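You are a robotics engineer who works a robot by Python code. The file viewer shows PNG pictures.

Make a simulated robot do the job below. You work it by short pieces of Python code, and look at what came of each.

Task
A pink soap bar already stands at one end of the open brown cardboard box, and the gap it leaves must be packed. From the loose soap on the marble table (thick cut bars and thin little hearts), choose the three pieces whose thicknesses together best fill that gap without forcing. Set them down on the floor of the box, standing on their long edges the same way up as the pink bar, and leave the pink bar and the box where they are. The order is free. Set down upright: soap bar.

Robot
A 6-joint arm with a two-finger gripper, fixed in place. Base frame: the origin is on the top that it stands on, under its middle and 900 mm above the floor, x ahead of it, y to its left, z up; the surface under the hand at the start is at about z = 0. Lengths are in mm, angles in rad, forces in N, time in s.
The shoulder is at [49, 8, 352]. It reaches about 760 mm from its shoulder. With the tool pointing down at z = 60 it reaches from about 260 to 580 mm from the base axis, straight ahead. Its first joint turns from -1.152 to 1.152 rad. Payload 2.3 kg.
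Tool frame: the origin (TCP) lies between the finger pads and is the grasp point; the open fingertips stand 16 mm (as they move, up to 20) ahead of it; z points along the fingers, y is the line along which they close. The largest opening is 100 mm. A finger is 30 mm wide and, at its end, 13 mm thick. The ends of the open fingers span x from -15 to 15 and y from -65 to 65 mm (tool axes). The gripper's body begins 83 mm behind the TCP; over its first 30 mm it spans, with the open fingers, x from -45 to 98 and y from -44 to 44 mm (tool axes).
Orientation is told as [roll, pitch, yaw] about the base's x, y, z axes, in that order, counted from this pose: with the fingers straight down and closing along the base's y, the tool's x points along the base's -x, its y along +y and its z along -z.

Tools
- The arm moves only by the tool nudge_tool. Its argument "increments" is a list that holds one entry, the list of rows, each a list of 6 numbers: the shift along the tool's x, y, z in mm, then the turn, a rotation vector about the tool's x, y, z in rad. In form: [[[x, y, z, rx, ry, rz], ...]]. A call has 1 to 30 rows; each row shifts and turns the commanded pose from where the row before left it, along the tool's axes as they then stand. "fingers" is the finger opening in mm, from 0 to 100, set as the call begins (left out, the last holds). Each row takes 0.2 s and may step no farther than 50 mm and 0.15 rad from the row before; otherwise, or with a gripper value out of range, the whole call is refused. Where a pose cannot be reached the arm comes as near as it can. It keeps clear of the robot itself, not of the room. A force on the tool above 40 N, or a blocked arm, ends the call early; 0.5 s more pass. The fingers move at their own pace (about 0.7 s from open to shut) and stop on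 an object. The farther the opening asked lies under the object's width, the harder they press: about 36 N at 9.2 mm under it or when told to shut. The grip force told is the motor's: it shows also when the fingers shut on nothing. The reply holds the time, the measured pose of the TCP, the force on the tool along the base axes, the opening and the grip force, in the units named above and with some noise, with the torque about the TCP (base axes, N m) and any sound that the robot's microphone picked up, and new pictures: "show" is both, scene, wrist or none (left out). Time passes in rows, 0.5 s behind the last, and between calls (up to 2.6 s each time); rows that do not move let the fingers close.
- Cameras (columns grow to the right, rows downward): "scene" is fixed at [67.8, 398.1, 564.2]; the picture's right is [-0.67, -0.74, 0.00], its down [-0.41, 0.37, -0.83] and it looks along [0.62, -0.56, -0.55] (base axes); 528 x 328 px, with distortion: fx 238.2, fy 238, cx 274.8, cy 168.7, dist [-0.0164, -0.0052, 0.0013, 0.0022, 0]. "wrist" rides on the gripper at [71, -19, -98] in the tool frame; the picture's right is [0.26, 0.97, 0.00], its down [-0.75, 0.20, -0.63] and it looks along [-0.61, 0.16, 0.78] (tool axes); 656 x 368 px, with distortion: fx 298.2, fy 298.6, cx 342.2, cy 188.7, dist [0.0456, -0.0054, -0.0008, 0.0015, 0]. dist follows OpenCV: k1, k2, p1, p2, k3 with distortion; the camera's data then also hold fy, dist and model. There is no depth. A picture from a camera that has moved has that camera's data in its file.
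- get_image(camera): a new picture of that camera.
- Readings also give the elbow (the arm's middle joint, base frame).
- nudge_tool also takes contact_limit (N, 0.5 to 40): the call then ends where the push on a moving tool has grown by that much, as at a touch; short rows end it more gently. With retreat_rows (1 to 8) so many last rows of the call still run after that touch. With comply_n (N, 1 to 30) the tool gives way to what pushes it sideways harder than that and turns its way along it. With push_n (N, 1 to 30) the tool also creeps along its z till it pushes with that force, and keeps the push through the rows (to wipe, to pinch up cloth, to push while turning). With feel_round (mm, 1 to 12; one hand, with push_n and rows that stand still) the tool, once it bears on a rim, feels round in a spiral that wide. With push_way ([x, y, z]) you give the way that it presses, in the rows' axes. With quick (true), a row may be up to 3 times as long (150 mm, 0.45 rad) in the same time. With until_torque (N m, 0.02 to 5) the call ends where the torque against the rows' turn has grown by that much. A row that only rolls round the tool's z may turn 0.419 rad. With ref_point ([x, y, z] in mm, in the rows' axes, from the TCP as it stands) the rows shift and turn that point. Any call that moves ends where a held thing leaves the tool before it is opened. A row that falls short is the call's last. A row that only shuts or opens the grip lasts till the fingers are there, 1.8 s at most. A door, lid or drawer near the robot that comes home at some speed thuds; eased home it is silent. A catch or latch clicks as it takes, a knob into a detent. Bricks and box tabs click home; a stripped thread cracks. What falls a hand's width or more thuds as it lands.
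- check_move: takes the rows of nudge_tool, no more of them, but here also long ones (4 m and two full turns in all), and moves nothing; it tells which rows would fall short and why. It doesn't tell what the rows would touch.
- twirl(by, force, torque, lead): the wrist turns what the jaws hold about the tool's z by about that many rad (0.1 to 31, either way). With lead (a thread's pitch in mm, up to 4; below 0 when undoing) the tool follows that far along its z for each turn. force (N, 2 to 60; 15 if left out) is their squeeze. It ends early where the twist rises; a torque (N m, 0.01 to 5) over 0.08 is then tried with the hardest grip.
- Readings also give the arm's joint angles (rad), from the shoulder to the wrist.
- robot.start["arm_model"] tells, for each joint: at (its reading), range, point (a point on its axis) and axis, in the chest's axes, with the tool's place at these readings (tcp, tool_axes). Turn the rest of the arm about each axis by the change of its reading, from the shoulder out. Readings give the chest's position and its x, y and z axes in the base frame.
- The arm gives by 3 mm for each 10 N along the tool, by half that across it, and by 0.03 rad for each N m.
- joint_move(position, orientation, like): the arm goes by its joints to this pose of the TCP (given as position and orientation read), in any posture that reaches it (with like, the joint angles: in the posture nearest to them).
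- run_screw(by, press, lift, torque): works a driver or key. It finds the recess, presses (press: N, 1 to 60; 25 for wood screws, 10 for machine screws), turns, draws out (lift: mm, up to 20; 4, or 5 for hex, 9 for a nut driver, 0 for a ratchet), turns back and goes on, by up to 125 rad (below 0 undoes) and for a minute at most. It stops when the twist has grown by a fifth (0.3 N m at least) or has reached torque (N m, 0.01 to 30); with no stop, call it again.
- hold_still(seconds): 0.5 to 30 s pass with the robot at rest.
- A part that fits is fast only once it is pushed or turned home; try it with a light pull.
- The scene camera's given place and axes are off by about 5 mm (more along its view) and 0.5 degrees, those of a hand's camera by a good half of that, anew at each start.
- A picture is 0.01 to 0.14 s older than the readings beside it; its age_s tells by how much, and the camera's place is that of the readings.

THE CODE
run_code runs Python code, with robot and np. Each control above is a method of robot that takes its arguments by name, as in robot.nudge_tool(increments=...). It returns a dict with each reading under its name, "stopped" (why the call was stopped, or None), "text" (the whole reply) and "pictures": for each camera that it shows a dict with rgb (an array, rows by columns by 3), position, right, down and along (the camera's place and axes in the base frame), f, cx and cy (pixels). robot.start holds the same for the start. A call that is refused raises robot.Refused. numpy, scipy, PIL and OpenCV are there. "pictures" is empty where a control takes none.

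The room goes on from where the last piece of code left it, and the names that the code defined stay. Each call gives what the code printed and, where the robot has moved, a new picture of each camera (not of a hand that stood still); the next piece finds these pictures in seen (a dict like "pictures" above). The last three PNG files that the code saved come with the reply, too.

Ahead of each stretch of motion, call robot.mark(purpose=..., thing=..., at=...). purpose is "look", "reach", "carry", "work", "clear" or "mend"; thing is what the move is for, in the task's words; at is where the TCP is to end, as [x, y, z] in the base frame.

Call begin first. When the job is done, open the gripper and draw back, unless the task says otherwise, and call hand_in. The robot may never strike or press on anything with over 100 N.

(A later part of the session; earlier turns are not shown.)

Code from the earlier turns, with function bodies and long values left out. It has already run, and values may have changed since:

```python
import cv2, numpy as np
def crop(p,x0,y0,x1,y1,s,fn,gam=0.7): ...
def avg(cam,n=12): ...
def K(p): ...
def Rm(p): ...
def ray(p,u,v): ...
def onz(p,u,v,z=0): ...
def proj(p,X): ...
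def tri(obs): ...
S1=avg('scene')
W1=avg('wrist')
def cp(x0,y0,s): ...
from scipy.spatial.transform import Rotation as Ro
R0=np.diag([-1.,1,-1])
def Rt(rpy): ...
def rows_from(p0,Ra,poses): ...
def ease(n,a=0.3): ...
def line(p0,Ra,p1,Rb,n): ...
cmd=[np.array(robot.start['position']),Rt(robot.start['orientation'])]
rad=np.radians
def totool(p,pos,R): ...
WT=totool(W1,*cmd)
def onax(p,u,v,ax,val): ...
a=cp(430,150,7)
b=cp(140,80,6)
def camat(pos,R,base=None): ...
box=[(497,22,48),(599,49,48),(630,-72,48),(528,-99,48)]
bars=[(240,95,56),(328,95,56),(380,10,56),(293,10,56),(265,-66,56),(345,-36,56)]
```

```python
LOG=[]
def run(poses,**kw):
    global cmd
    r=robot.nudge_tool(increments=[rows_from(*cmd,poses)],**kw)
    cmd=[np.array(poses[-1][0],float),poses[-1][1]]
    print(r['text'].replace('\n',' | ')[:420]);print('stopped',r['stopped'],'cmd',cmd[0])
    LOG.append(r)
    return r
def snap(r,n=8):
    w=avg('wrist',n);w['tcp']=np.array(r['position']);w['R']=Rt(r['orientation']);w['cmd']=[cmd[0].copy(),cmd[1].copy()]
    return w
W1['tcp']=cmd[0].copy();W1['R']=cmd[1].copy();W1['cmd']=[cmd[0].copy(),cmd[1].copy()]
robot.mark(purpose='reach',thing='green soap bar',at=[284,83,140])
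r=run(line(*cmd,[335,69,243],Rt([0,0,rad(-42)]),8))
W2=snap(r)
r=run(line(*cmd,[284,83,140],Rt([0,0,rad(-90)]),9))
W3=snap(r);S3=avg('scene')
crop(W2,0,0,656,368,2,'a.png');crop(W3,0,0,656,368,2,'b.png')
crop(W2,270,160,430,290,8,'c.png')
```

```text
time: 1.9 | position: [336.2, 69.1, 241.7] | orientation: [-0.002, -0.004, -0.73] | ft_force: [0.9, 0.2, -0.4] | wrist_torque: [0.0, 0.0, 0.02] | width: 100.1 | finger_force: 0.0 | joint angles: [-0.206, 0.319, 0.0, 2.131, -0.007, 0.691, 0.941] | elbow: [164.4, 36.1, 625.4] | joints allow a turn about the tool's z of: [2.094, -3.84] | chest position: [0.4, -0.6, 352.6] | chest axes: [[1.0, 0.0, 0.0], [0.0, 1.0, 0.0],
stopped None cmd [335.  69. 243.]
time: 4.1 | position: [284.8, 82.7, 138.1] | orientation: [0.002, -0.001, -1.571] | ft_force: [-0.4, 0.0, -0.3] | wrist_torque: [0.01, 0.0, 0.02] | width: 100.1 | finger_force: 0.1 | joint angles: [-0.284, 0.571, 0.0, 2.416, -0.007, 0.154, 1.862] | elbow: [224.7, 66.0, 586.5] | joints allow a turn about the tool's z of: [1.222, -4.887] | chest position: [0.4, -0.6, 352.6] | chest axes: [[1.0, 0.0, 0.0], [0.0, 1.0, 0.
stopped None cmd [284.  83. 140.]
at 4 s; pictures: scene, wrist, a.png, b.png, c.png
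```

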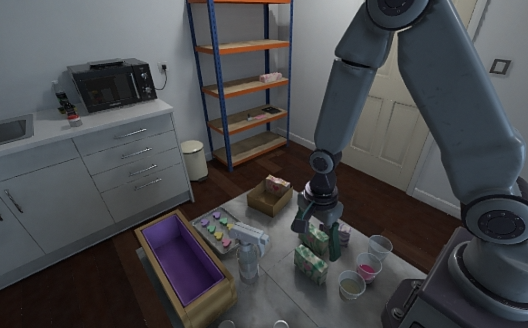

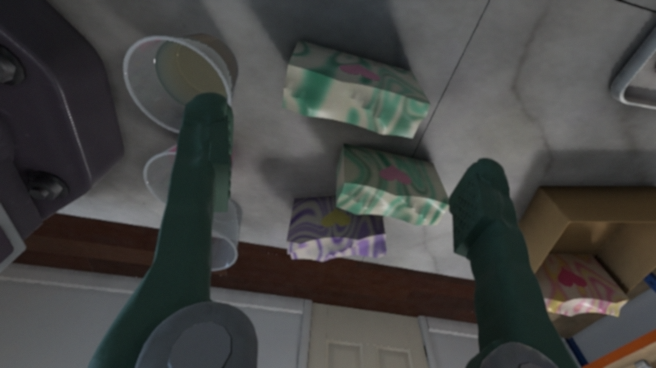

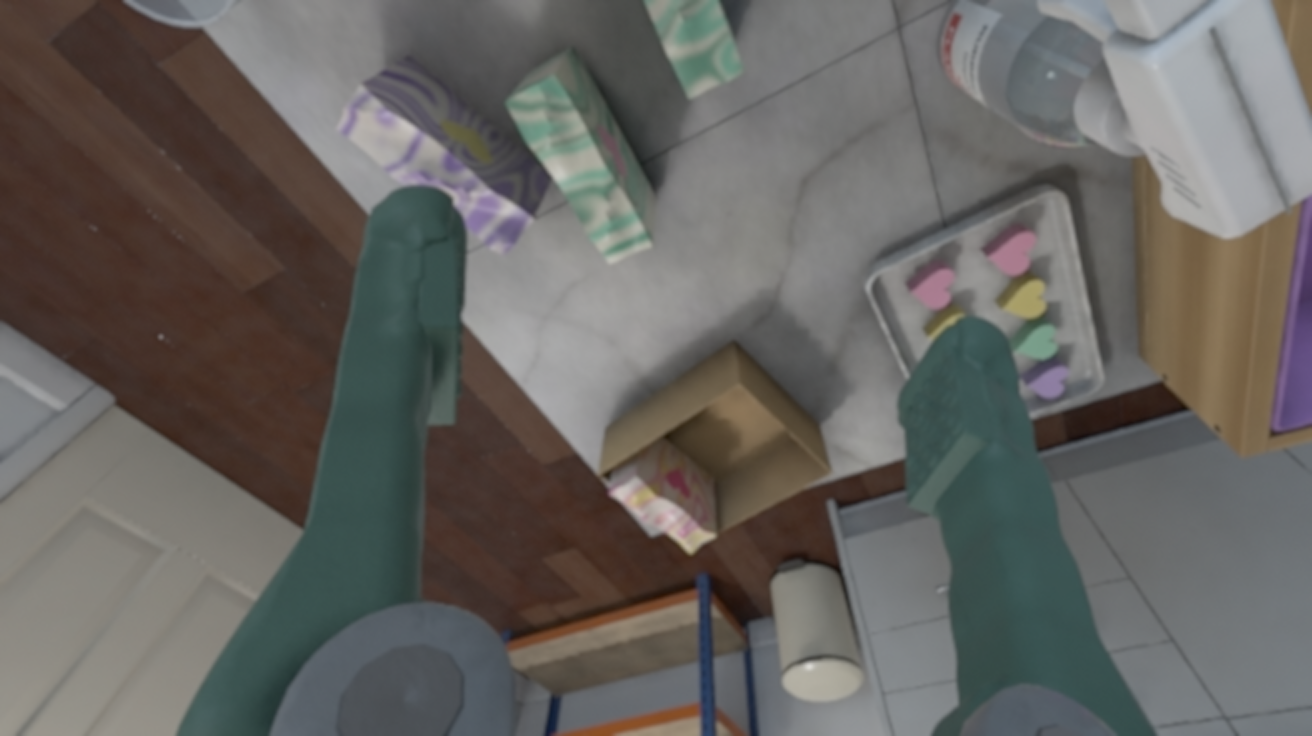

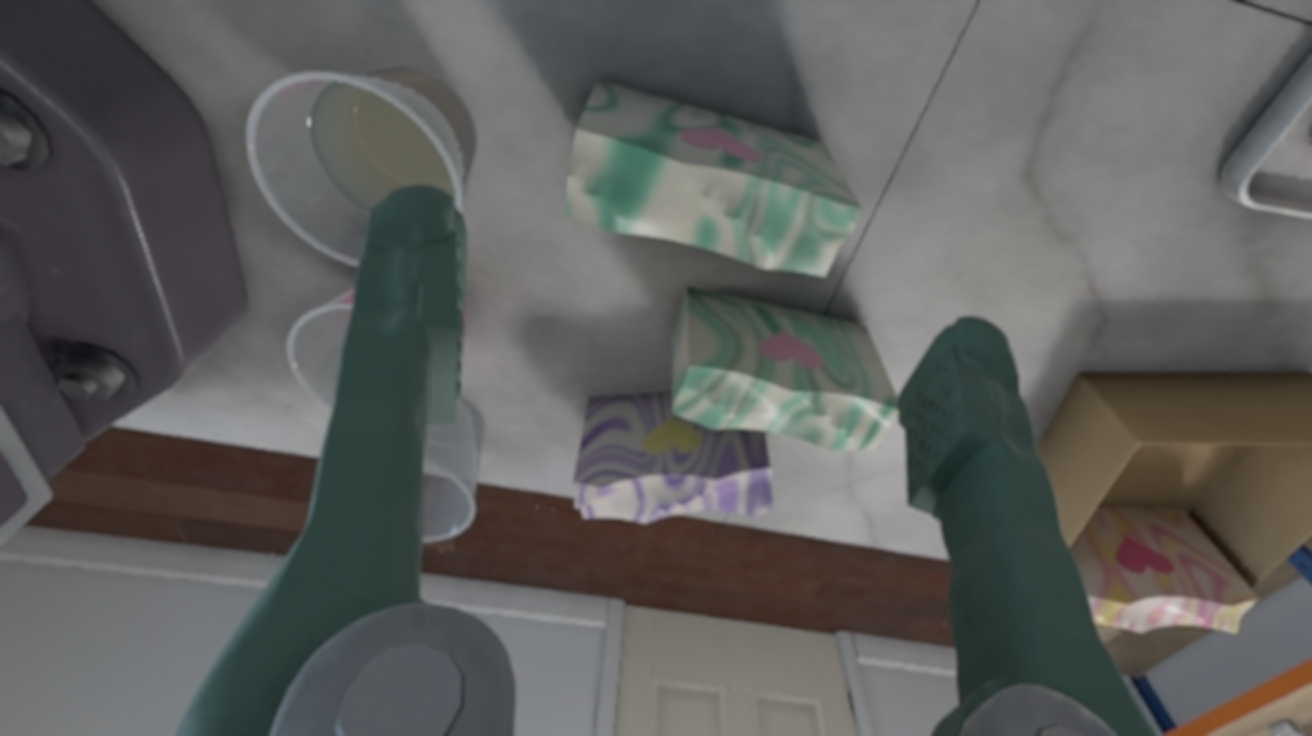

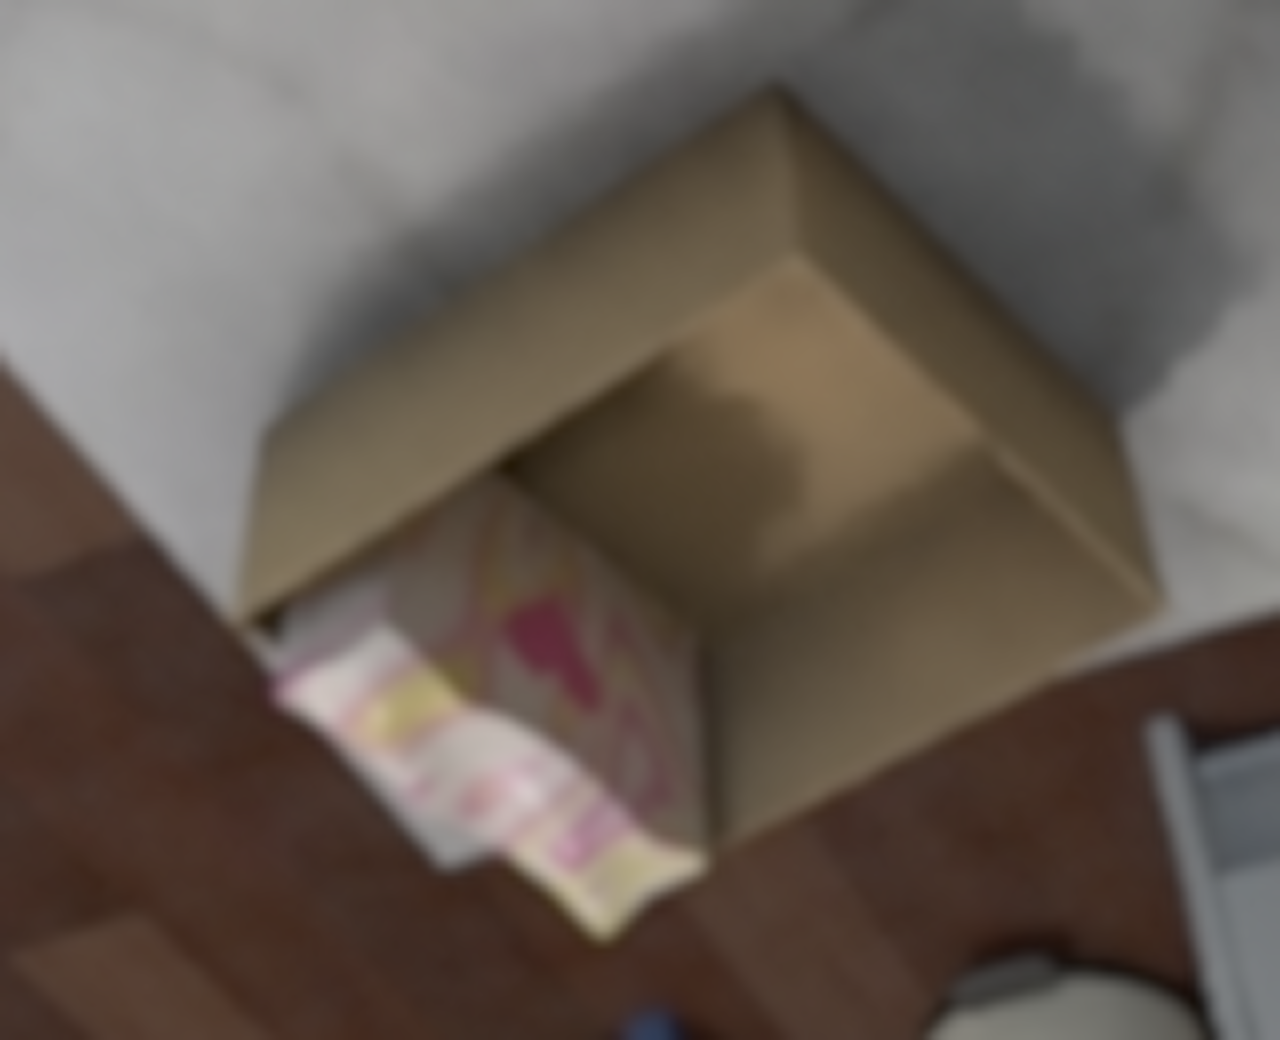

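```python
crop(W3,270,25,470,275,5,'a.png');crop(W2,155,0,385,145,6,'b.png')
crop(W3,506,170,656,345,7,'c.png',0.55)
for W in (W1,W2,W3):
    t=totool(W,W['tcp'],W['R']);print(t['position'],Rm(t).round(4).tolist())
```

```text
[ 70.9  -19.4  -98.56] [[0.2574, 0.9663, 0.0025], [-0.7513, 0.2016, -0.6284], [-0.6077, 0.1599, 0.7779]]
[ 72.31 -20.17 -98.45] [[0.2565, 0.9665, 0.0014], [-0.7509, 0.2001, -0.6293], [-0.6085, 0.1604, 0.7771]]
[ 70.2  -20.01 -99.71] [[0.2592, 0.9659, -0.0023], [-0.751, 0.2, -0.6294], [-0.6074, 0.1649, 0.7771]]
at 4 s; pictures: a.png, b.png, c.png
```

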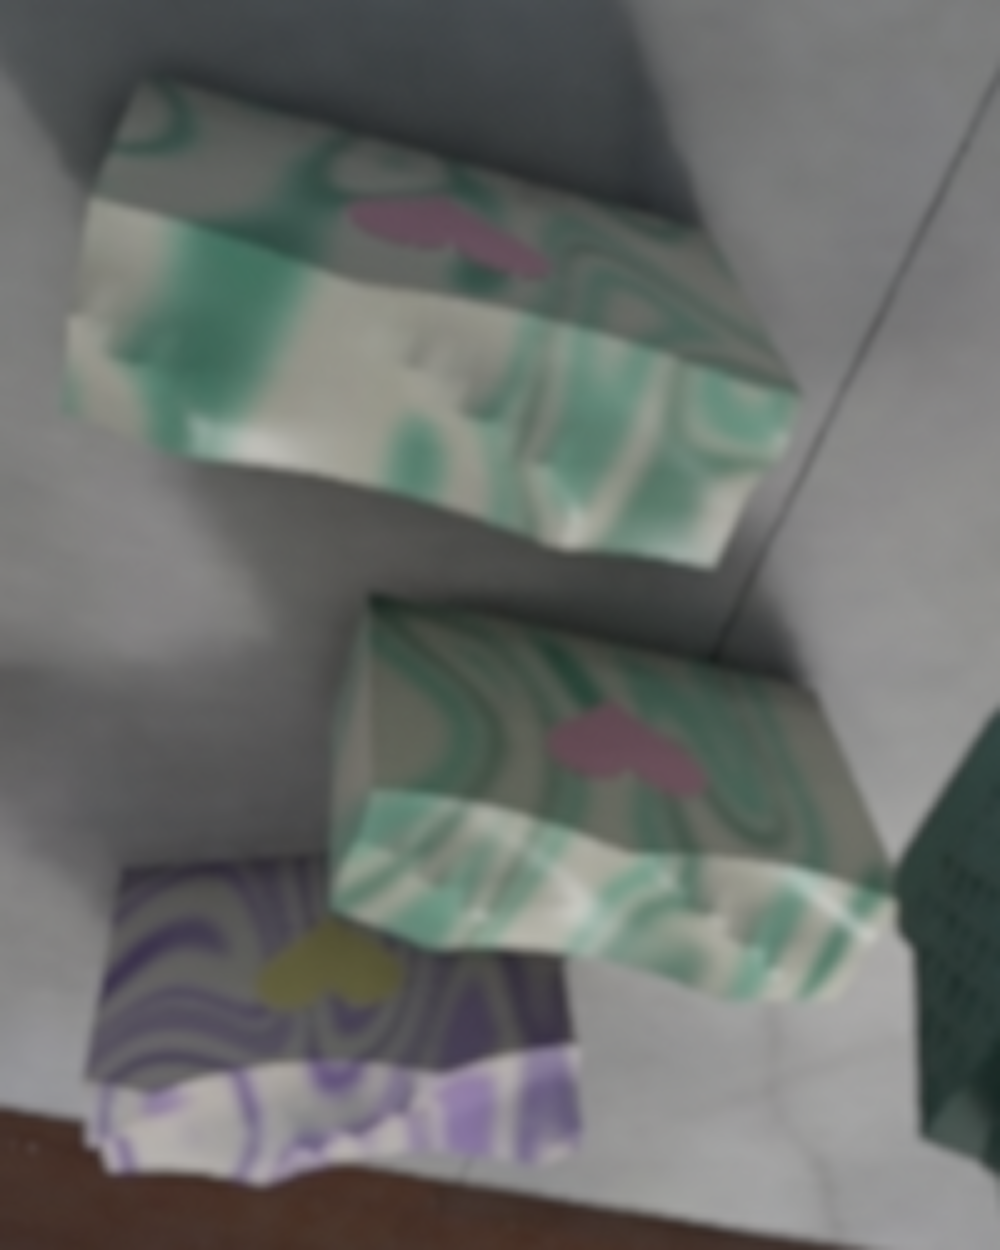

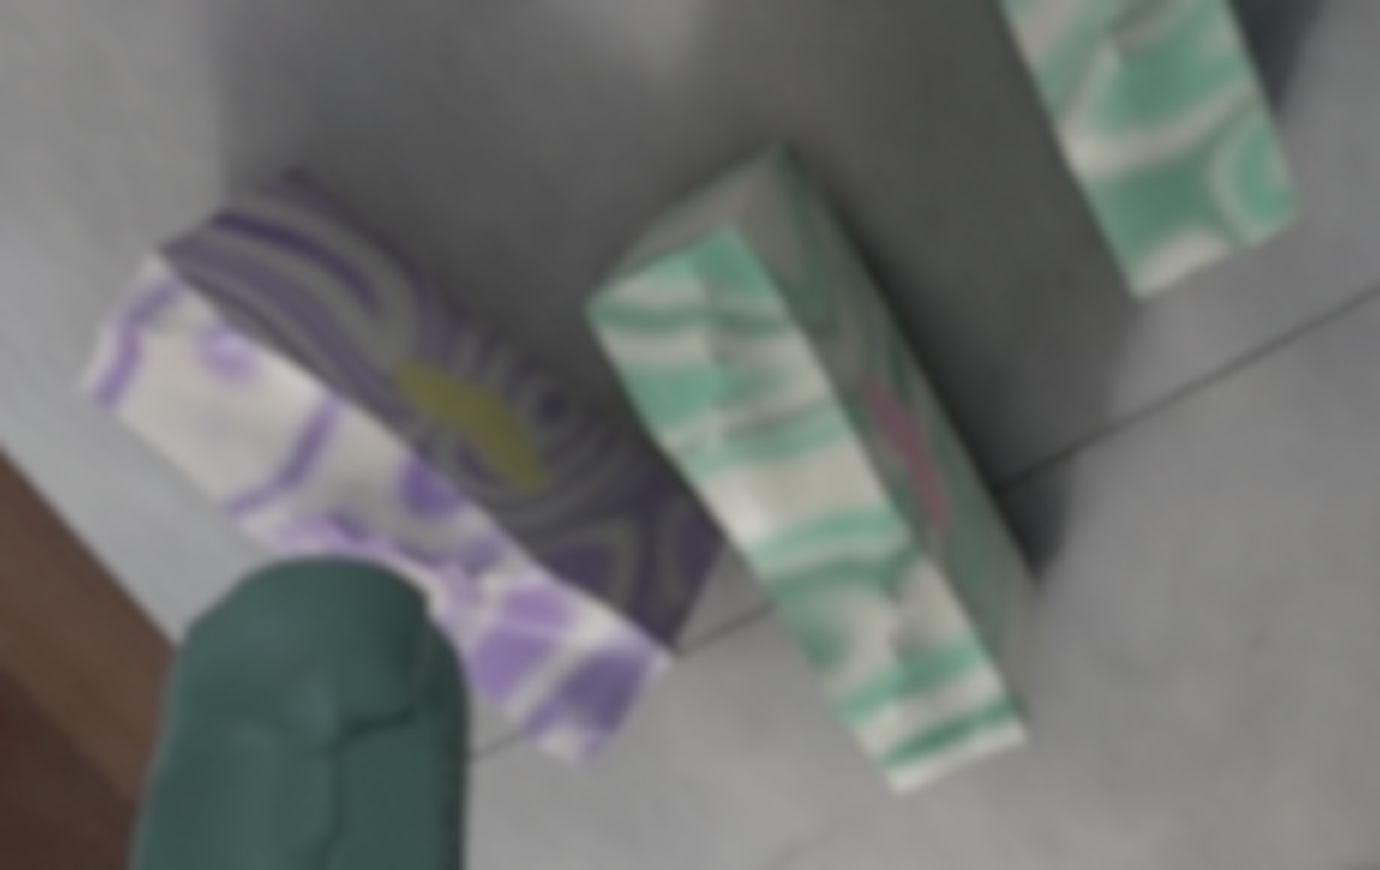

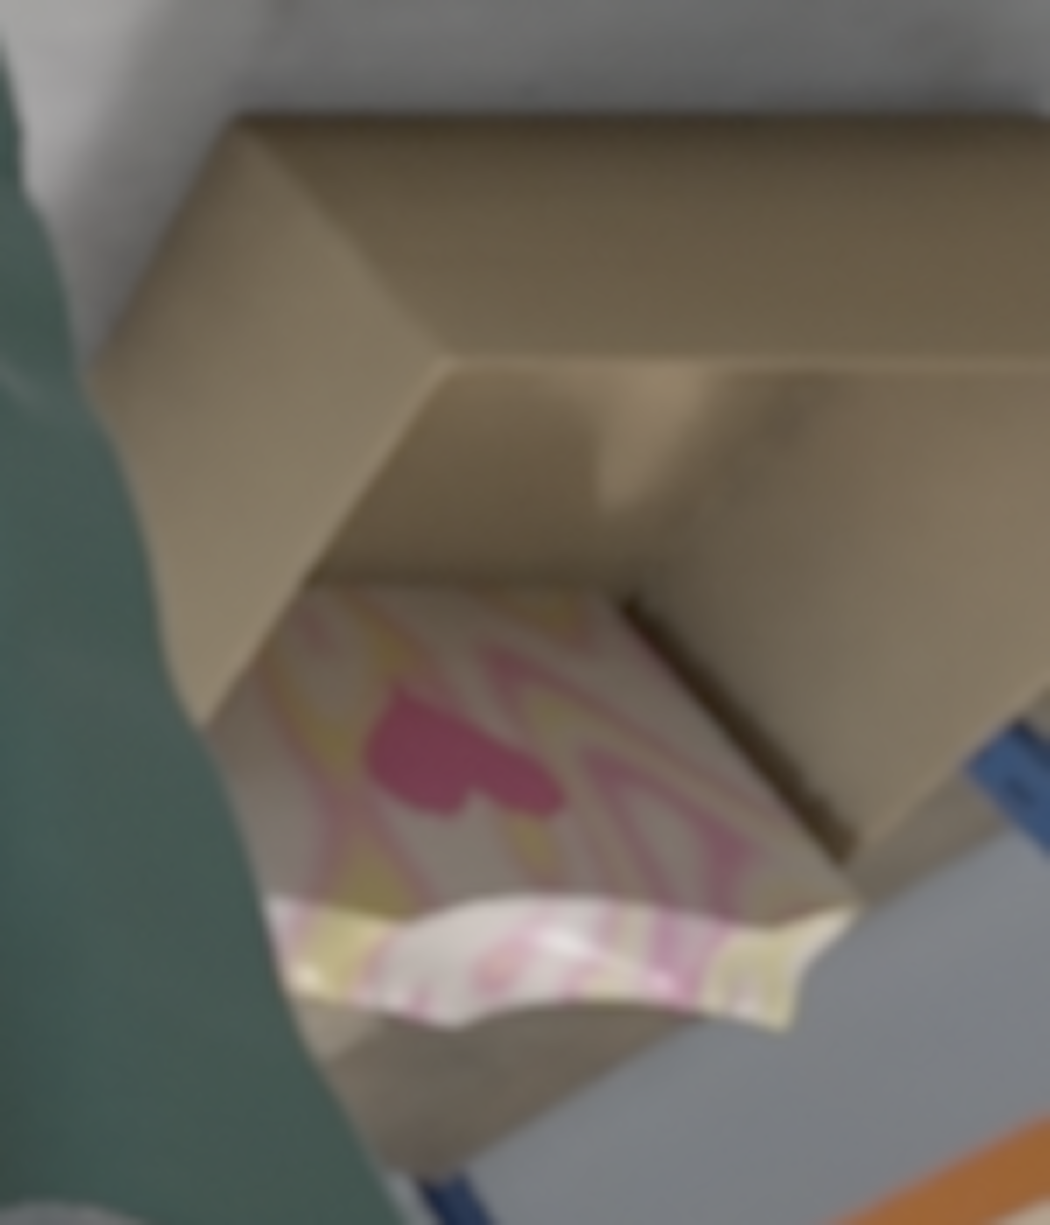

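```python
from scipy.optimize import least_squares
V={'S':S1,'W1':W1,'W2':W2,'W3':W3}
OBS=[]
def add(view,c,obj,d,sig=0.5):
    for k,uv in d.items(): OBS.append((view,obj,k,np.array(c(*uv)),sig))
# key: (su,sv,top)
add('S',cp(235,165,16),'box',{(-1,1,0):(608,845),(1,1,0):(208,652),(-1,1,1):(608,662),(1,1,1):(192,472),(-1,-1,0):(915,520),(-1,-1,1):(930,335)})
add('S',cp(235,165,16),'pink',{(1,1,1):(492,215),(1,-1,1):(552,148),(-1,-1,1):(885,280),(-1,1,1):(825,350),(1,1,0):(495,405)},0.6)
b=cp(285,205,12)
add('S',b,'G1',{(1,1,0):(110,705),(-1,1,0):(410,970),(1,1,1):(120,525),(1,-1,1):(195,472),(-1,-1,1):(518,738),(-1,1,1):(438,810)})
add('S',b,'G2',{(1,1,0):(163,392),(-1,1,0):(435,605),(1,1,1):(170,235),(1,-1,1):(245,185),(-1,-1,1):(530,385),(-1,1,1):(455,442)},0.6)
add('S',b,'P',{(-1,1,0):(745,510),(1,1,1):(418,225),(1,-1,1):(452,150),(-1,-1,1):(800,270),(-1,1,1):(778,345)},0.6)
c=cp(200,80,9)
add('W1',c,'box',{(-1,1,0):(897,210),(1,1,0):(947,742),(-1,1,1):(870,335),(1,1,1):(922,912)})
add('W1',c,'pink',{(1,1,1):(325,915),(1,1,0):(408,720)},0.7)
add('W1',cp(0,0,2),'G2',{(1,1,1):(620,55),(1,-1,1):(574,42)},0.7)
c=cp(270,160,8)
add('W2',c,'box',{(-1,1,0):(775,82),(1,1,0):(1118,415),(-1,1,1):(797,250),(1,1,1):(1168,607),(-1,-1,0):(265,432),(-1,-1,1):(236,622)})
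add('W2',c,'pink',{(1,1,1):(708,860),(1,-1,1):(602,943),(-1,-1,1):(270,692),(-1,1,1):(385,623),(1,1,0):(697,635)},0.6)
c=cp(155,0,6)
add('W2',c,'G1',{(1,1,1):(1302,212),(1,-1,1):(1140,300)})
add('W2',c,'G2',{(-1,1,0):(782,142),(1,1,0):(1040,585),(-1,1,1):(730,223),(-1,-1,1):(585,308),(1,1,1):(1028,740),(1,-1,1):(897,796)})
add('W2',c,'P',{(-1,1,0):(297,165),(-1,1,1):(155,253),(-1,-1,1):(78,385),(1,1,1):(675,655),(1,-1,1):(588,767)})
c=cp(270,25,5)
add('W3',c,'G1',{(-1,1,0):(143,78),(1,1,0):(700,226),(-1,1,1):(92,197),(-1,-1,1):(60,410),(1,1,1):(802,396),(1,-1,1):(715,568)})
add('W3',c,'G2',{(-1,1,0):(371,598),(1,1,0):(812,688),(-1,1,1):(371,792),(-1,-1,1):(331,905),(1,1,1):(900,900),(1,-1,1):(830,1003)})
add('W3',c,'P',{(-1,1,0):(122,868),(-1,1,1):(85,1080),(-1,-1,1):(108,1172),(1,1,1):(580,1043),(1,-1,1):(580,1155)},0.7)
c=cp(506,170,7)
add('W3',c,'box',{(-1,1,0):(238,120),(-1,1,1):(443,355)})
add('W3',c,'pink',{(1,1,1):(862,903),(1,-1,1):(788,1030),(1,1,0):(608,592)},0.6)
a=cp(430,150,7);b=cp(140,80,6)
PAD=[((1,1),a(372,455)),((-1,1),a(160,718)),((1,-1),b(532,497)),((-1,-1),b(527,793))]
# nominal mount
Rn=np.mean([Rm(totool(W,W['tcp'],W['R'])) for W in (W1,W2,W3)],0);U,_,Vt=np.linalg.svd(Rn);Rn=U@Vt
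WN=dict(W1);WN['position']=np.array([71,-19.3,-98.3]);WN['right'],WN['down'],WN['along']=Rn
PR={'mount':([0]*6,[3,3,3,.005,.005,.005]),'S':([0]*6,[6,6,6,.009,.009,.009]),'pad':([12,44,-20],[3,5,5]),'tz':([0,2.5],[0.5,1]),
'box':([562,-25,.25,104,124,48],[50,50,1,30,30,30]),
'pink':([572,-70,.25,88,26,58,58,58,58],[50,50,1,10,10,5,5,5,5]),
'G1':([284,83,0,88,26,58,58,58,58],[50,50,1,10,10,5,5,5,5]),
'G2':([338,10,0,88,26,58,58,58,58],[50,50,1,10,10,5,5,5,5]),
'P':([308,-51,.37,88,26,58,58,58,58],[50,50,1,10,10,5,5,5,5])}
for v in V:
    if v[0]=='W':PR[v]=([0]*6,[.6,.6,.6,.002,.002,.002])
def pert(p,dt,dr):
    q=dict(p);q['position']=p['position']+dt;Q=Ro.from_rotvec(dr).as_matrix()
    for k in('right','down','along'):q[k]=Q@p[k]
    return q
def cam(X,v):
    p=V[v]
    if v[0]=='S':return pert(p,X['S'][:3],X['S'][3:])
    e=X.get(v,np.zeros(6))
    return pert(p,p['R']@X['mount'][:3]+e[:3],p['R']@X['mount'][3:]+e[3:])
def corner(X,obj,k):
    o=X[obj]
    if k is None:return o
    c,s=np.cos(o[2]),np.sin(o[2]);u=k[0]*o[3]/2;v=k[1]*o[4]/2
    z=X['tz'][0]+(X['tz'][1] if obj=='pink' or obj.endswith('b') else 0)
    if k[2]: z+=o[5] if obj=='box' else o[5+(k[0]>0)*2+(k[1]>0)]
    return np.array([o[0]+c*u-s*v,o[1]+s*u+c*v,z])
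EXTRA=[]
def fit(show=True):
    keys=list(PR);x0=np.concatenate([PR[k][0] for k in keys]).astype(float);sg=np.concatenate([PR[k][1] for k in keys]).astype(float)
    ix=np.cumsum([0]+[len(PR[k][0]) for k in keys])
    un=lambda x:{k:x[ix[i]:ix[i+1]] for i,k in enumerate(keys)}
    def res(z):
        X=un(x0+z*sg);C={v:cam(X,v) for v in V};r=[z]
        for v,o,k,uv,s in OBS:r.append((proj(C[v],corner(X,o,k))[0]-uv)/s)
        T=pert(WN,X['mount'][:3],X['mount'][3:])
        for k,uv in PAD:r.append((proj(T,[k[0]*X['pad'][0],k[1]*X['pad'][1],X['pad'][2]])[0]-uv)/0.8)
        for f in EXTRA:r.append(np.atleast_1d(f(X,C)))
        return np.concatenate(r)
    s=least_squares(res,np.zeros(len(x0)),loss='soft_l1',f_scale=2,diff_step=None)
    X=un(x0+s.x*sg);E=un(np.sqrt(np.diag(np.linalg.inv(s.jac.T@s.jac)))*sg)
    if show:
        with np.printoptions(precision=3,suppress=True,linewidth=200):
            for k in keys:print(k,X[k],'+-',E[k].round(3))
        for v,o,k,uv,sg_ in OBS:
            e=proj(cam(X,v),corner(X,o,k))[0]-uv
            if np.abs(e).max()>1.0:print('res',v,o,k,e)
        print('cost',s.cost,len(s.fun))
    return X
X=fit()
```

```text
mount [-1.677 -3.739  2.35  -0.002  0.003  0.003] +- [1.039 0.529 1.652 0.002 0.003 0.003]
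S [ 3.506 -2.869  4.453  0.002 -0.002  0.003] +- [2.927 3.433 4.215 0.005 0.004 0.004]
pad [ 10.733  43.495 -19.157] +- [0.234 0.614 1.787]
tz [0.04  2.896] +- [0.496 0.869]
box [565.826 -28.648   0.252 106.581 128.223  48.246] +- [1.766 1.459 0.005 0.841 1.035 0.574]
pink [579.083 -75.945   0.243  90.284  26.787  57.93   57.005  61.801  56.21 ] +- [2.661 2.108 0.027 2.092 1.037 3.305 2.703 0.875 0.753]
G1 [288.603  80.343   0.01   86.512  25.325  57.204  55.31   59.863  62.343] +- [0.772 0.824 0.006 0.626 0.45  1.347 1.246 1.088 1.106]
G2 [341.412   6.853   0.011  86.482  25.654  55.319  57.424  57.683  59.125] +- [0.883 0.955 0.007 0.593 0.495 1.084 0.908 0.831 0.827]
P [310.329 -52.004   0.348  87.206  23.989  59.297  57.559  61.88   56.698] +- [1.003 1.3   0.01  0.616 0.863 1.17  0.87  1.45  1.264]
W1 [-0.41   0.2    0.032  0.001  0.001 -0.001] +- [0.591 0.578 0.584 0.002 0.002 0.002]
W2 [ 0.239 -0.155  0.331 -0.001 -0.002  0.006] +- [0.504 0.507 0.549 0.002 0.002 0.002]
W3 [ 0.117 -0.013 -0.485  0.002  0.001 -0.003] +- [0.52  0.54  0.577 0.002 0.002 0.002]
res W2 box (-1, 1, 1) [0.13 1.02]
res W2 G2 (1, 1, 0) [-0.21  1.43]
res W2 G2 (1, 1, 1) [-0.45 -1.02]
res W3 G1 (1, 1, 0) [1.27 0.5 ]
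cost 51.59382496858293 249
at 4 s; pictures: none, as the robot has not moved
```

```python
def tcp_from_cam(p):
    R=Rm(p).T@Rn;U,_,Vt=np.linalg.svd(R);R=U@Vt
    return p['position']-R@WN['position'],Ro.from_matrix(R@R0).as_euler('xyz')
for W in (W1,W2,W3,seen['wrist']):
    t,e=tcp_from_cam(W);print(t,e.round(4).tolist())
def yawR(a): return Rt([0,0,a-np.pi/2])
g=np.array([288.3,80.4,65.3])
robot.mark(purpose='reach',thing='green soap bar',at=g.tolist())
ps=line(*cmd,g,yawR(0.01),6)
# finish the sideways part early
for i,(p,R) in enumerate(ps):
    s=min(1,ease(6)[i]*1.7);p[:2]=cmd[0][:2]+(g[:2]-cmd[0][:2])*s
r=run(ps)
W4=snap(r);S4=avg('scene');t,e=tcp_from_cam(W4);print(t,e.round(4).tolist())
crop(W4,160,40,540,300,3.5,'a.png');crop(S4,270,200,370,300,10,'b.png')
```

```text
[378.38  57.67 329.1 ] [-0.0011, -0.0017, -0.0003]
[334.59  69.15 241.87] [-0.0028, -0.0046, -0.7312]
[284.47  81.96 139.54] [0.0048, -0.0007, -1.5695]
[284.47  81.96 139.54] [0.0048, -0.0007, -1.5695]
time: 5.7 | position: [289.1, 80.4, 64.1] | orientation: [0.0, 0.0, -1.561] | ft_force: [-0.4, -0.3, 1.1] | wrist_torque: [0.0, 0.03, 0.03] | width: 100.1 | finger_force: 0.1 | joint angles: [-0.271, 0.876, 0.0, 2.351, 0.007, -0.086, 1.826] | elbow: [282.2, 77.9, 520.3] | joints allow a turn about the tool's z of: [1.222, -4.887] | chest position: [0.4, -0.6, 352.6] | chest axes: [[1.0, 0.0, 0.0], [0.0, 1.0, 0.0], [0
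stopped None cmd [288.3  80.4  65.3]
[289.31  80.52  65.88] [0.0012, -0.0008, -1.561]
at 6 s; pictures: scene, wrist, a.png, b.png
```

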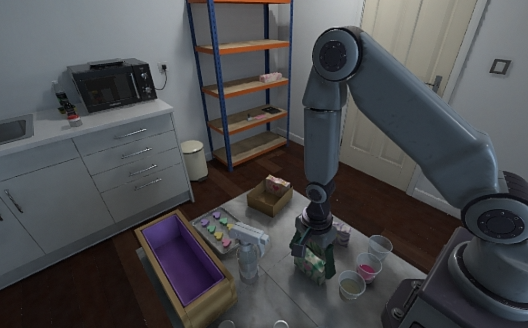

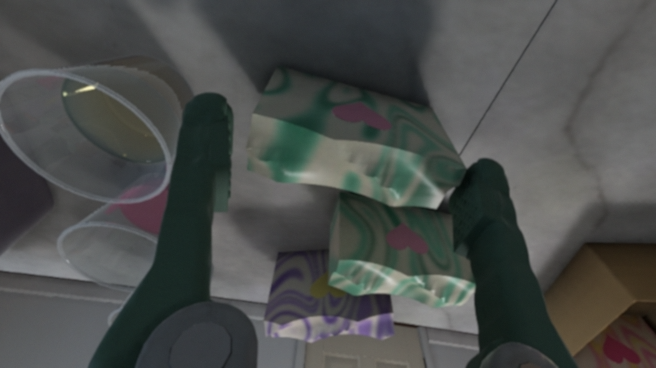

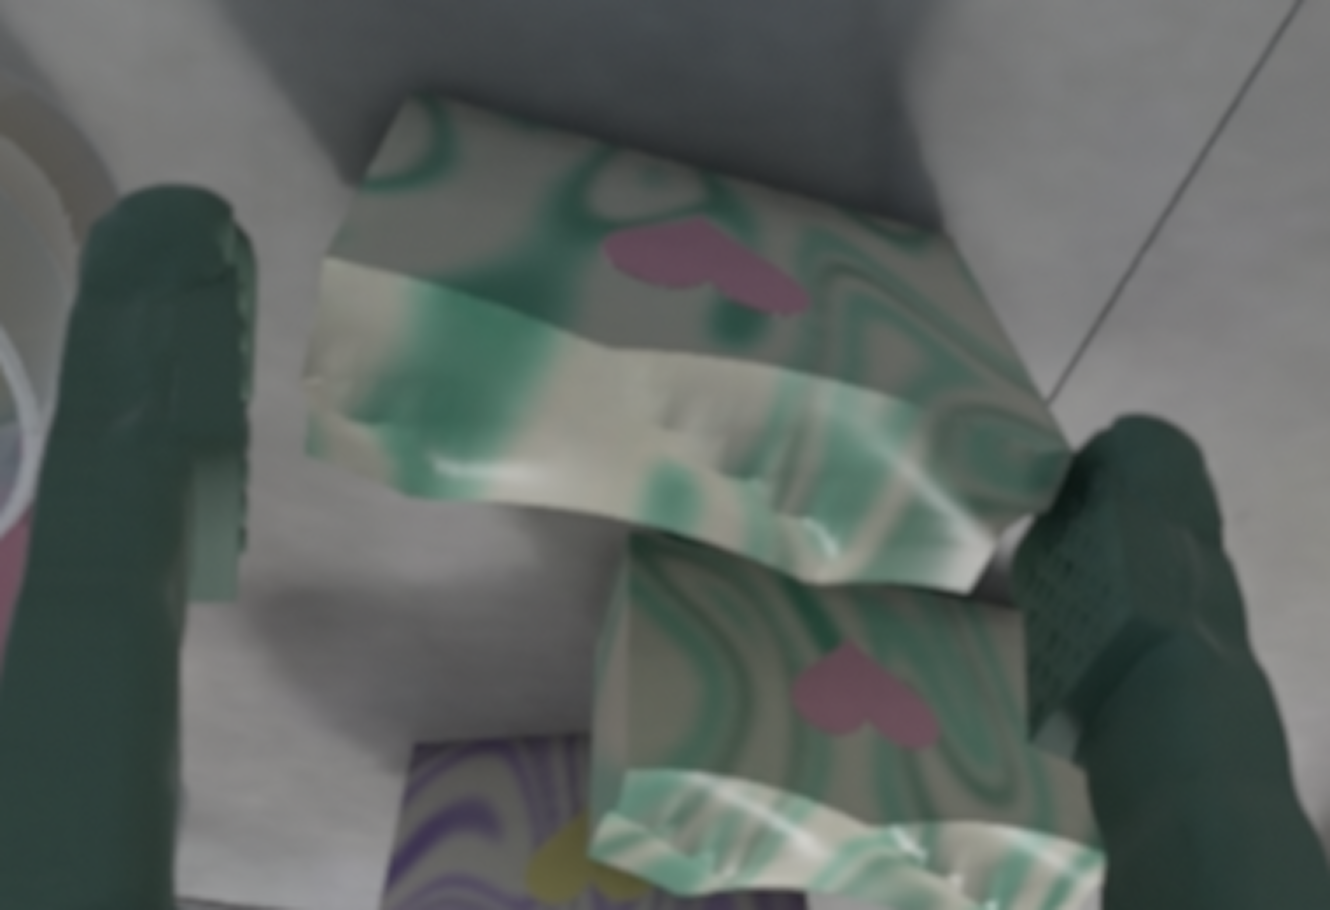

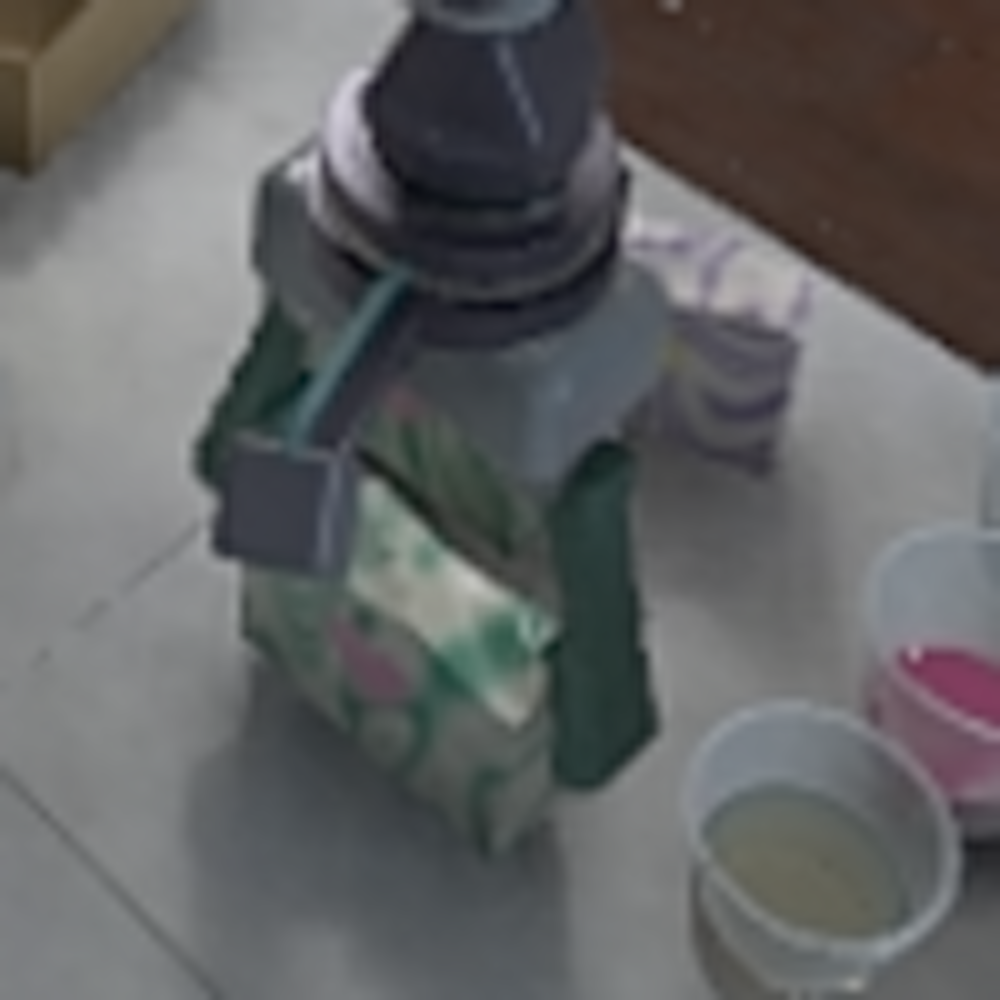

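```python
def addview(n,W):
    V[n]=W
    t,e=tcp_from_cam(W)
    d=(W['tcp']-t)/2; dr=Ro.from_matrix(W['R']@Rt(e).T).as_rotvec()/2
    PR[n]=(list(d)+list(dr),[.5,.5,.5,.002,.002,.002])
for n,W in(('W1',W1),('W2',W2),('W3',W3),('W4',W4)):addview(n,W)
c=cp(160,40,3.5)
add('W4',c,'G1',{(-1,1,0):(410,92),(1,1,0):(945,232),(-1,1,1):(324,257),(-1,-1,1):(305,453),(1,1,1):(1074,452),(1,-1,1):(970,594)})
add('W4',c,'G2',{(-1,1,0):(632,532),(-1,1,1):(627,770),(-1,-1,1):(590,856),(1,1,1):(1106,853)},0.7)
add('W4',c,'P',{(-1,1,0):(414,745)})
X=fit()
for k in [(-1,1,1),(-1,-1,1),(1,1,1),(1,-1,1),(1,1,0)]:
    t,e=tcp_from_cam(W4);t=t+X['W4'][:3]
    print(k,W4['R'].T@(corner(X,'G1',k)-t))
```

```text
mount [-2.388 -3.73   1.424 -0.003  0.006  0.002] +- [0.88  0.477 1.18  0.002 0.002 0.003]
S [ 4.577 -2.989  4.801  0.003 -0.001  0.004] +- [2.719 3.251 3.968 0.005 0.004 0.004]
pad [ 10.638  43.221 -20.406] +- [0.219 0.526 1.4  ]
tz [0.003 2.806] +- [0.493 0.857]
box [566.135 -27.406   0.252 106.546 127.9    48.354] +- [1.394 1.311 0.005 0.755 0.909 0.548]
pink [579.402 -74.72    0.243  90.213  26.774  57.905  57.084  61.684  56.187] +- [2.342 1.922 0.027 2.074 1.02  3.301 2.7   0.856 0.736]
G1 [289.219  81.107   0.01   86.663  25.267  58.     56.435  59.712  62.142] +- [0.557 0.732 0.004 0.464 0.306 0.715 0.7   0.612 0.638]
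G2 [341.924   7.815   0.005  86.384  25.168  57.057  58.281  57.953  58.285] +- [0.679 0.83  0.006 0.501 0.45  0.78  0.616 0.789 0.648]
P [311.088 -51.51    0.35   87.282  23.969  59.004  57.279  61.621  56.451] +- [0.806 1.14  0.01  0.526 0.845 1.109 0.805 1.415 1.235]
W1 [-0.19   0.276 -0.051  0.002 -0.    -0.001] +- [0.474 0.481 0.49  0.002 0.002 0.002]
W2 [ 0.836  0.001  0.045 -0.    -0.001  0.006] +- [0.419 0.43  0.452 0.002 0.002 0.002]
W3 [ 0.617  0.732 -1.032  0.001  0.002 -0.002] +- [0.406 0.421 0.41  0.002 0.002 0.002]
W4 [-0.449 -0.571 -0.807  0.001 -0.    -0.001] +- [0.419 0.445 0.431 0.002 0.002 0.002]
res W2 G2 (1, 1, 0) [-0.57  1.58]
res W2 G2 (1, 1, 1) [-0.72 -1.43]
res W3 G1 (1, 1, 0) [1.45 0.56]
res W4 G2 (-1, 1, 0) [-1.24  0.22]
res W4 G2 (1, 1, 1) [5.16 0.18]
cost 72.72709239019777 277
(-1, 1, 1) [ 13.79 -42.96   8.63]
(-1, -1, 1) [-11.47 -42.96   7.07]
(1, 1, 1) [13.79 43.7   2.93]
(1, -1, 1) [-11.48  43.7    5.36]
(1, 1, 0) [13.79 43.7  65.07]
at 6 s; pictures: none, as the robot has not moved
```

```python
OBS[:]=[o for o in OBS if not(o[0]=='W4' and o[1]=='G2' and o[2]==(1,1,1))]
r=run([tuple(cmd)],fingers=80)
W5=snap(r);crop(W5,160,40,540,300,3.5,'a.png')
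```

```text
time: 6.5 | position: [289.2, 80.5, 64.2] | orientation: [0.0, 0.0, -1.561] | ft_force: [0.4, 1.2, 0.9] | mean force: [-0.02, 0.02, 0.35] | wrist_torque: [0.03, 0.0, 0.01] | width: 90.2 | finger_force: 31.2 | joint angles: [-0.271, 0.876, 0.0, 2.351, 0.003, -0.087, 1.827] | elbow: [282.2, 77.9, 520.3] | joints allow a turn about the tool's z of: [1.222, -4.887] | chest position: [0.4, -0.6, 352.6] | chest axes: [[1.0
stopped None cmd [288.3  80.4  65.3]
at 7 s; pictures: scene, wrist, a.png
```

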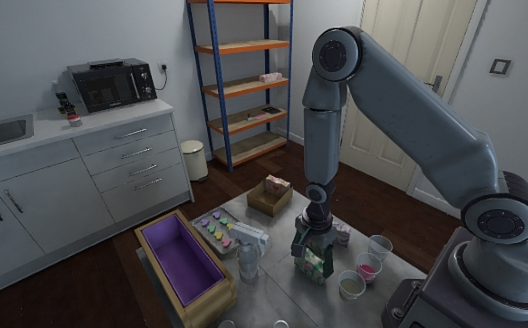

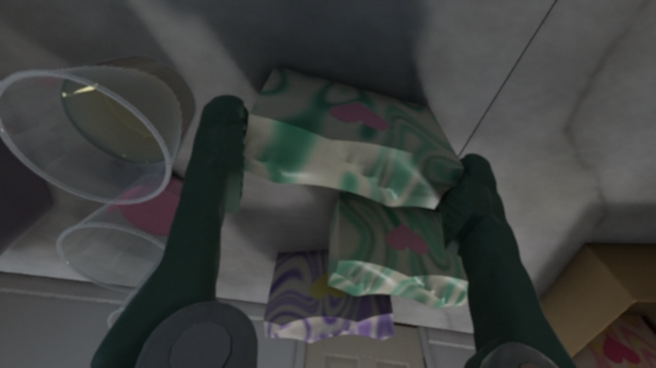

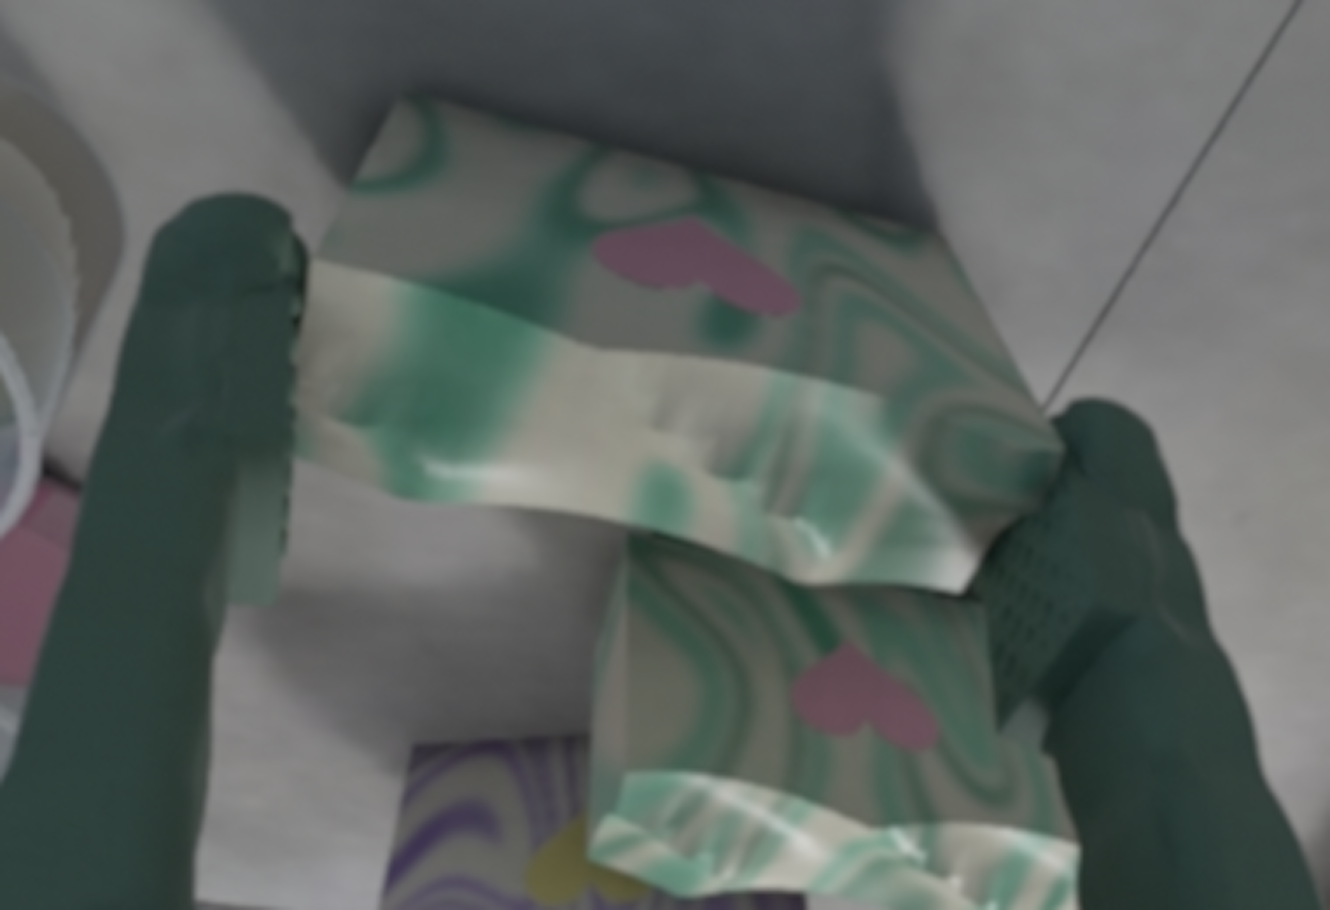

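```python
from math import comb
def bez(P,Ra,Rb,n,r0=0.15,r1=0.9):
    P=np.array(P,float);m=len(P)-1;t=np.linspace(0,1,400)
    C=sum(comb(m,i)*(t**i*(1-t)**(m-i))[:,None]*P[i] for i in range(m+1))
    L=np.r_[0,np.cumsum(np.linalg.norm(np.diff(C,axis=0),axis=1))];L/=L[-1]
    rv=Ro.from_matrix(Ra.T@Rb).as_rotvec();out=[]
    for s in ease(n):
        w=np.clip((s-r0)/(r1-r0),0,1);w=w*w*(3-2*w)
        out.append((np.array([np.interp(s,L,C[:,k]) for k in range(3)]),Ra@Ro.from_rotvec(rv*w).as_matrix()))
    return out
def bx(u,v,z):
    o=X['box'];c,s=np.cos(o[2]),np.sin(o[2]);return np.array([o[0]+c*u-s*v,o[1]+s*u+c*v,z])
def inbox(p):
    o=X['box'];c,s=np.cos(o[2]),np.sin(o[2]);d=np.array(p[:2])-o[:2];return np.array([c*d[0]+s*d[1],-s*d[0]+c*d[1]]+list(p[2:3]))
h=bx(0,-20,170)
ps=bez([cmd[0],cmd[0]+[0,0,125],(390,35,190),h],cmd[1],yawR(X['box'][2]),14)
ck=robot.check_move(increments=[rows_from(*cmd,ps+[(bx(0,-20,66),ps[-1][1])])])['text'];print(ck)
if ck.startswith('every'):
    robot.mark(purpose='carry',thing='green soap bar',at=bx(0,-20,68).tolist())
    r=run(ps)
    W6=snap(r);S6=avg('scene')
    crop(W6,160,0,540,260,3.5,'a.png');crop(S6,230,125,320,225,10,'b.png')
```

```text
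every row is in reach
time: 9.6 | position: [571.4, -47.2, 167.6] | orientation: [-0.005, 0.002, -1.316] | ft_force: [0.4, -1.2, -0.9] | wrist_torque: [0.01, 0.0, 0.02] | width: 89.5 | finger_force: 30.8 | joint angles: [0.082, 1.196, 0.0, 0.709, 0.002, 1.243, 1.234] | elbow: [334.6, -26.6, 436.9] | joints allow a turn about the tool's z of: [1.745, -4.189] | chest position: [0.4, -0.6, 352.6] | chest axes: [[1.0, 0.0, 0.0], [0.0, 1.0, 0.
stopped None cmd [571.13 -46.77 170.  ]
at 10 s; pictures: scene, wrist, a.png, b.png
```

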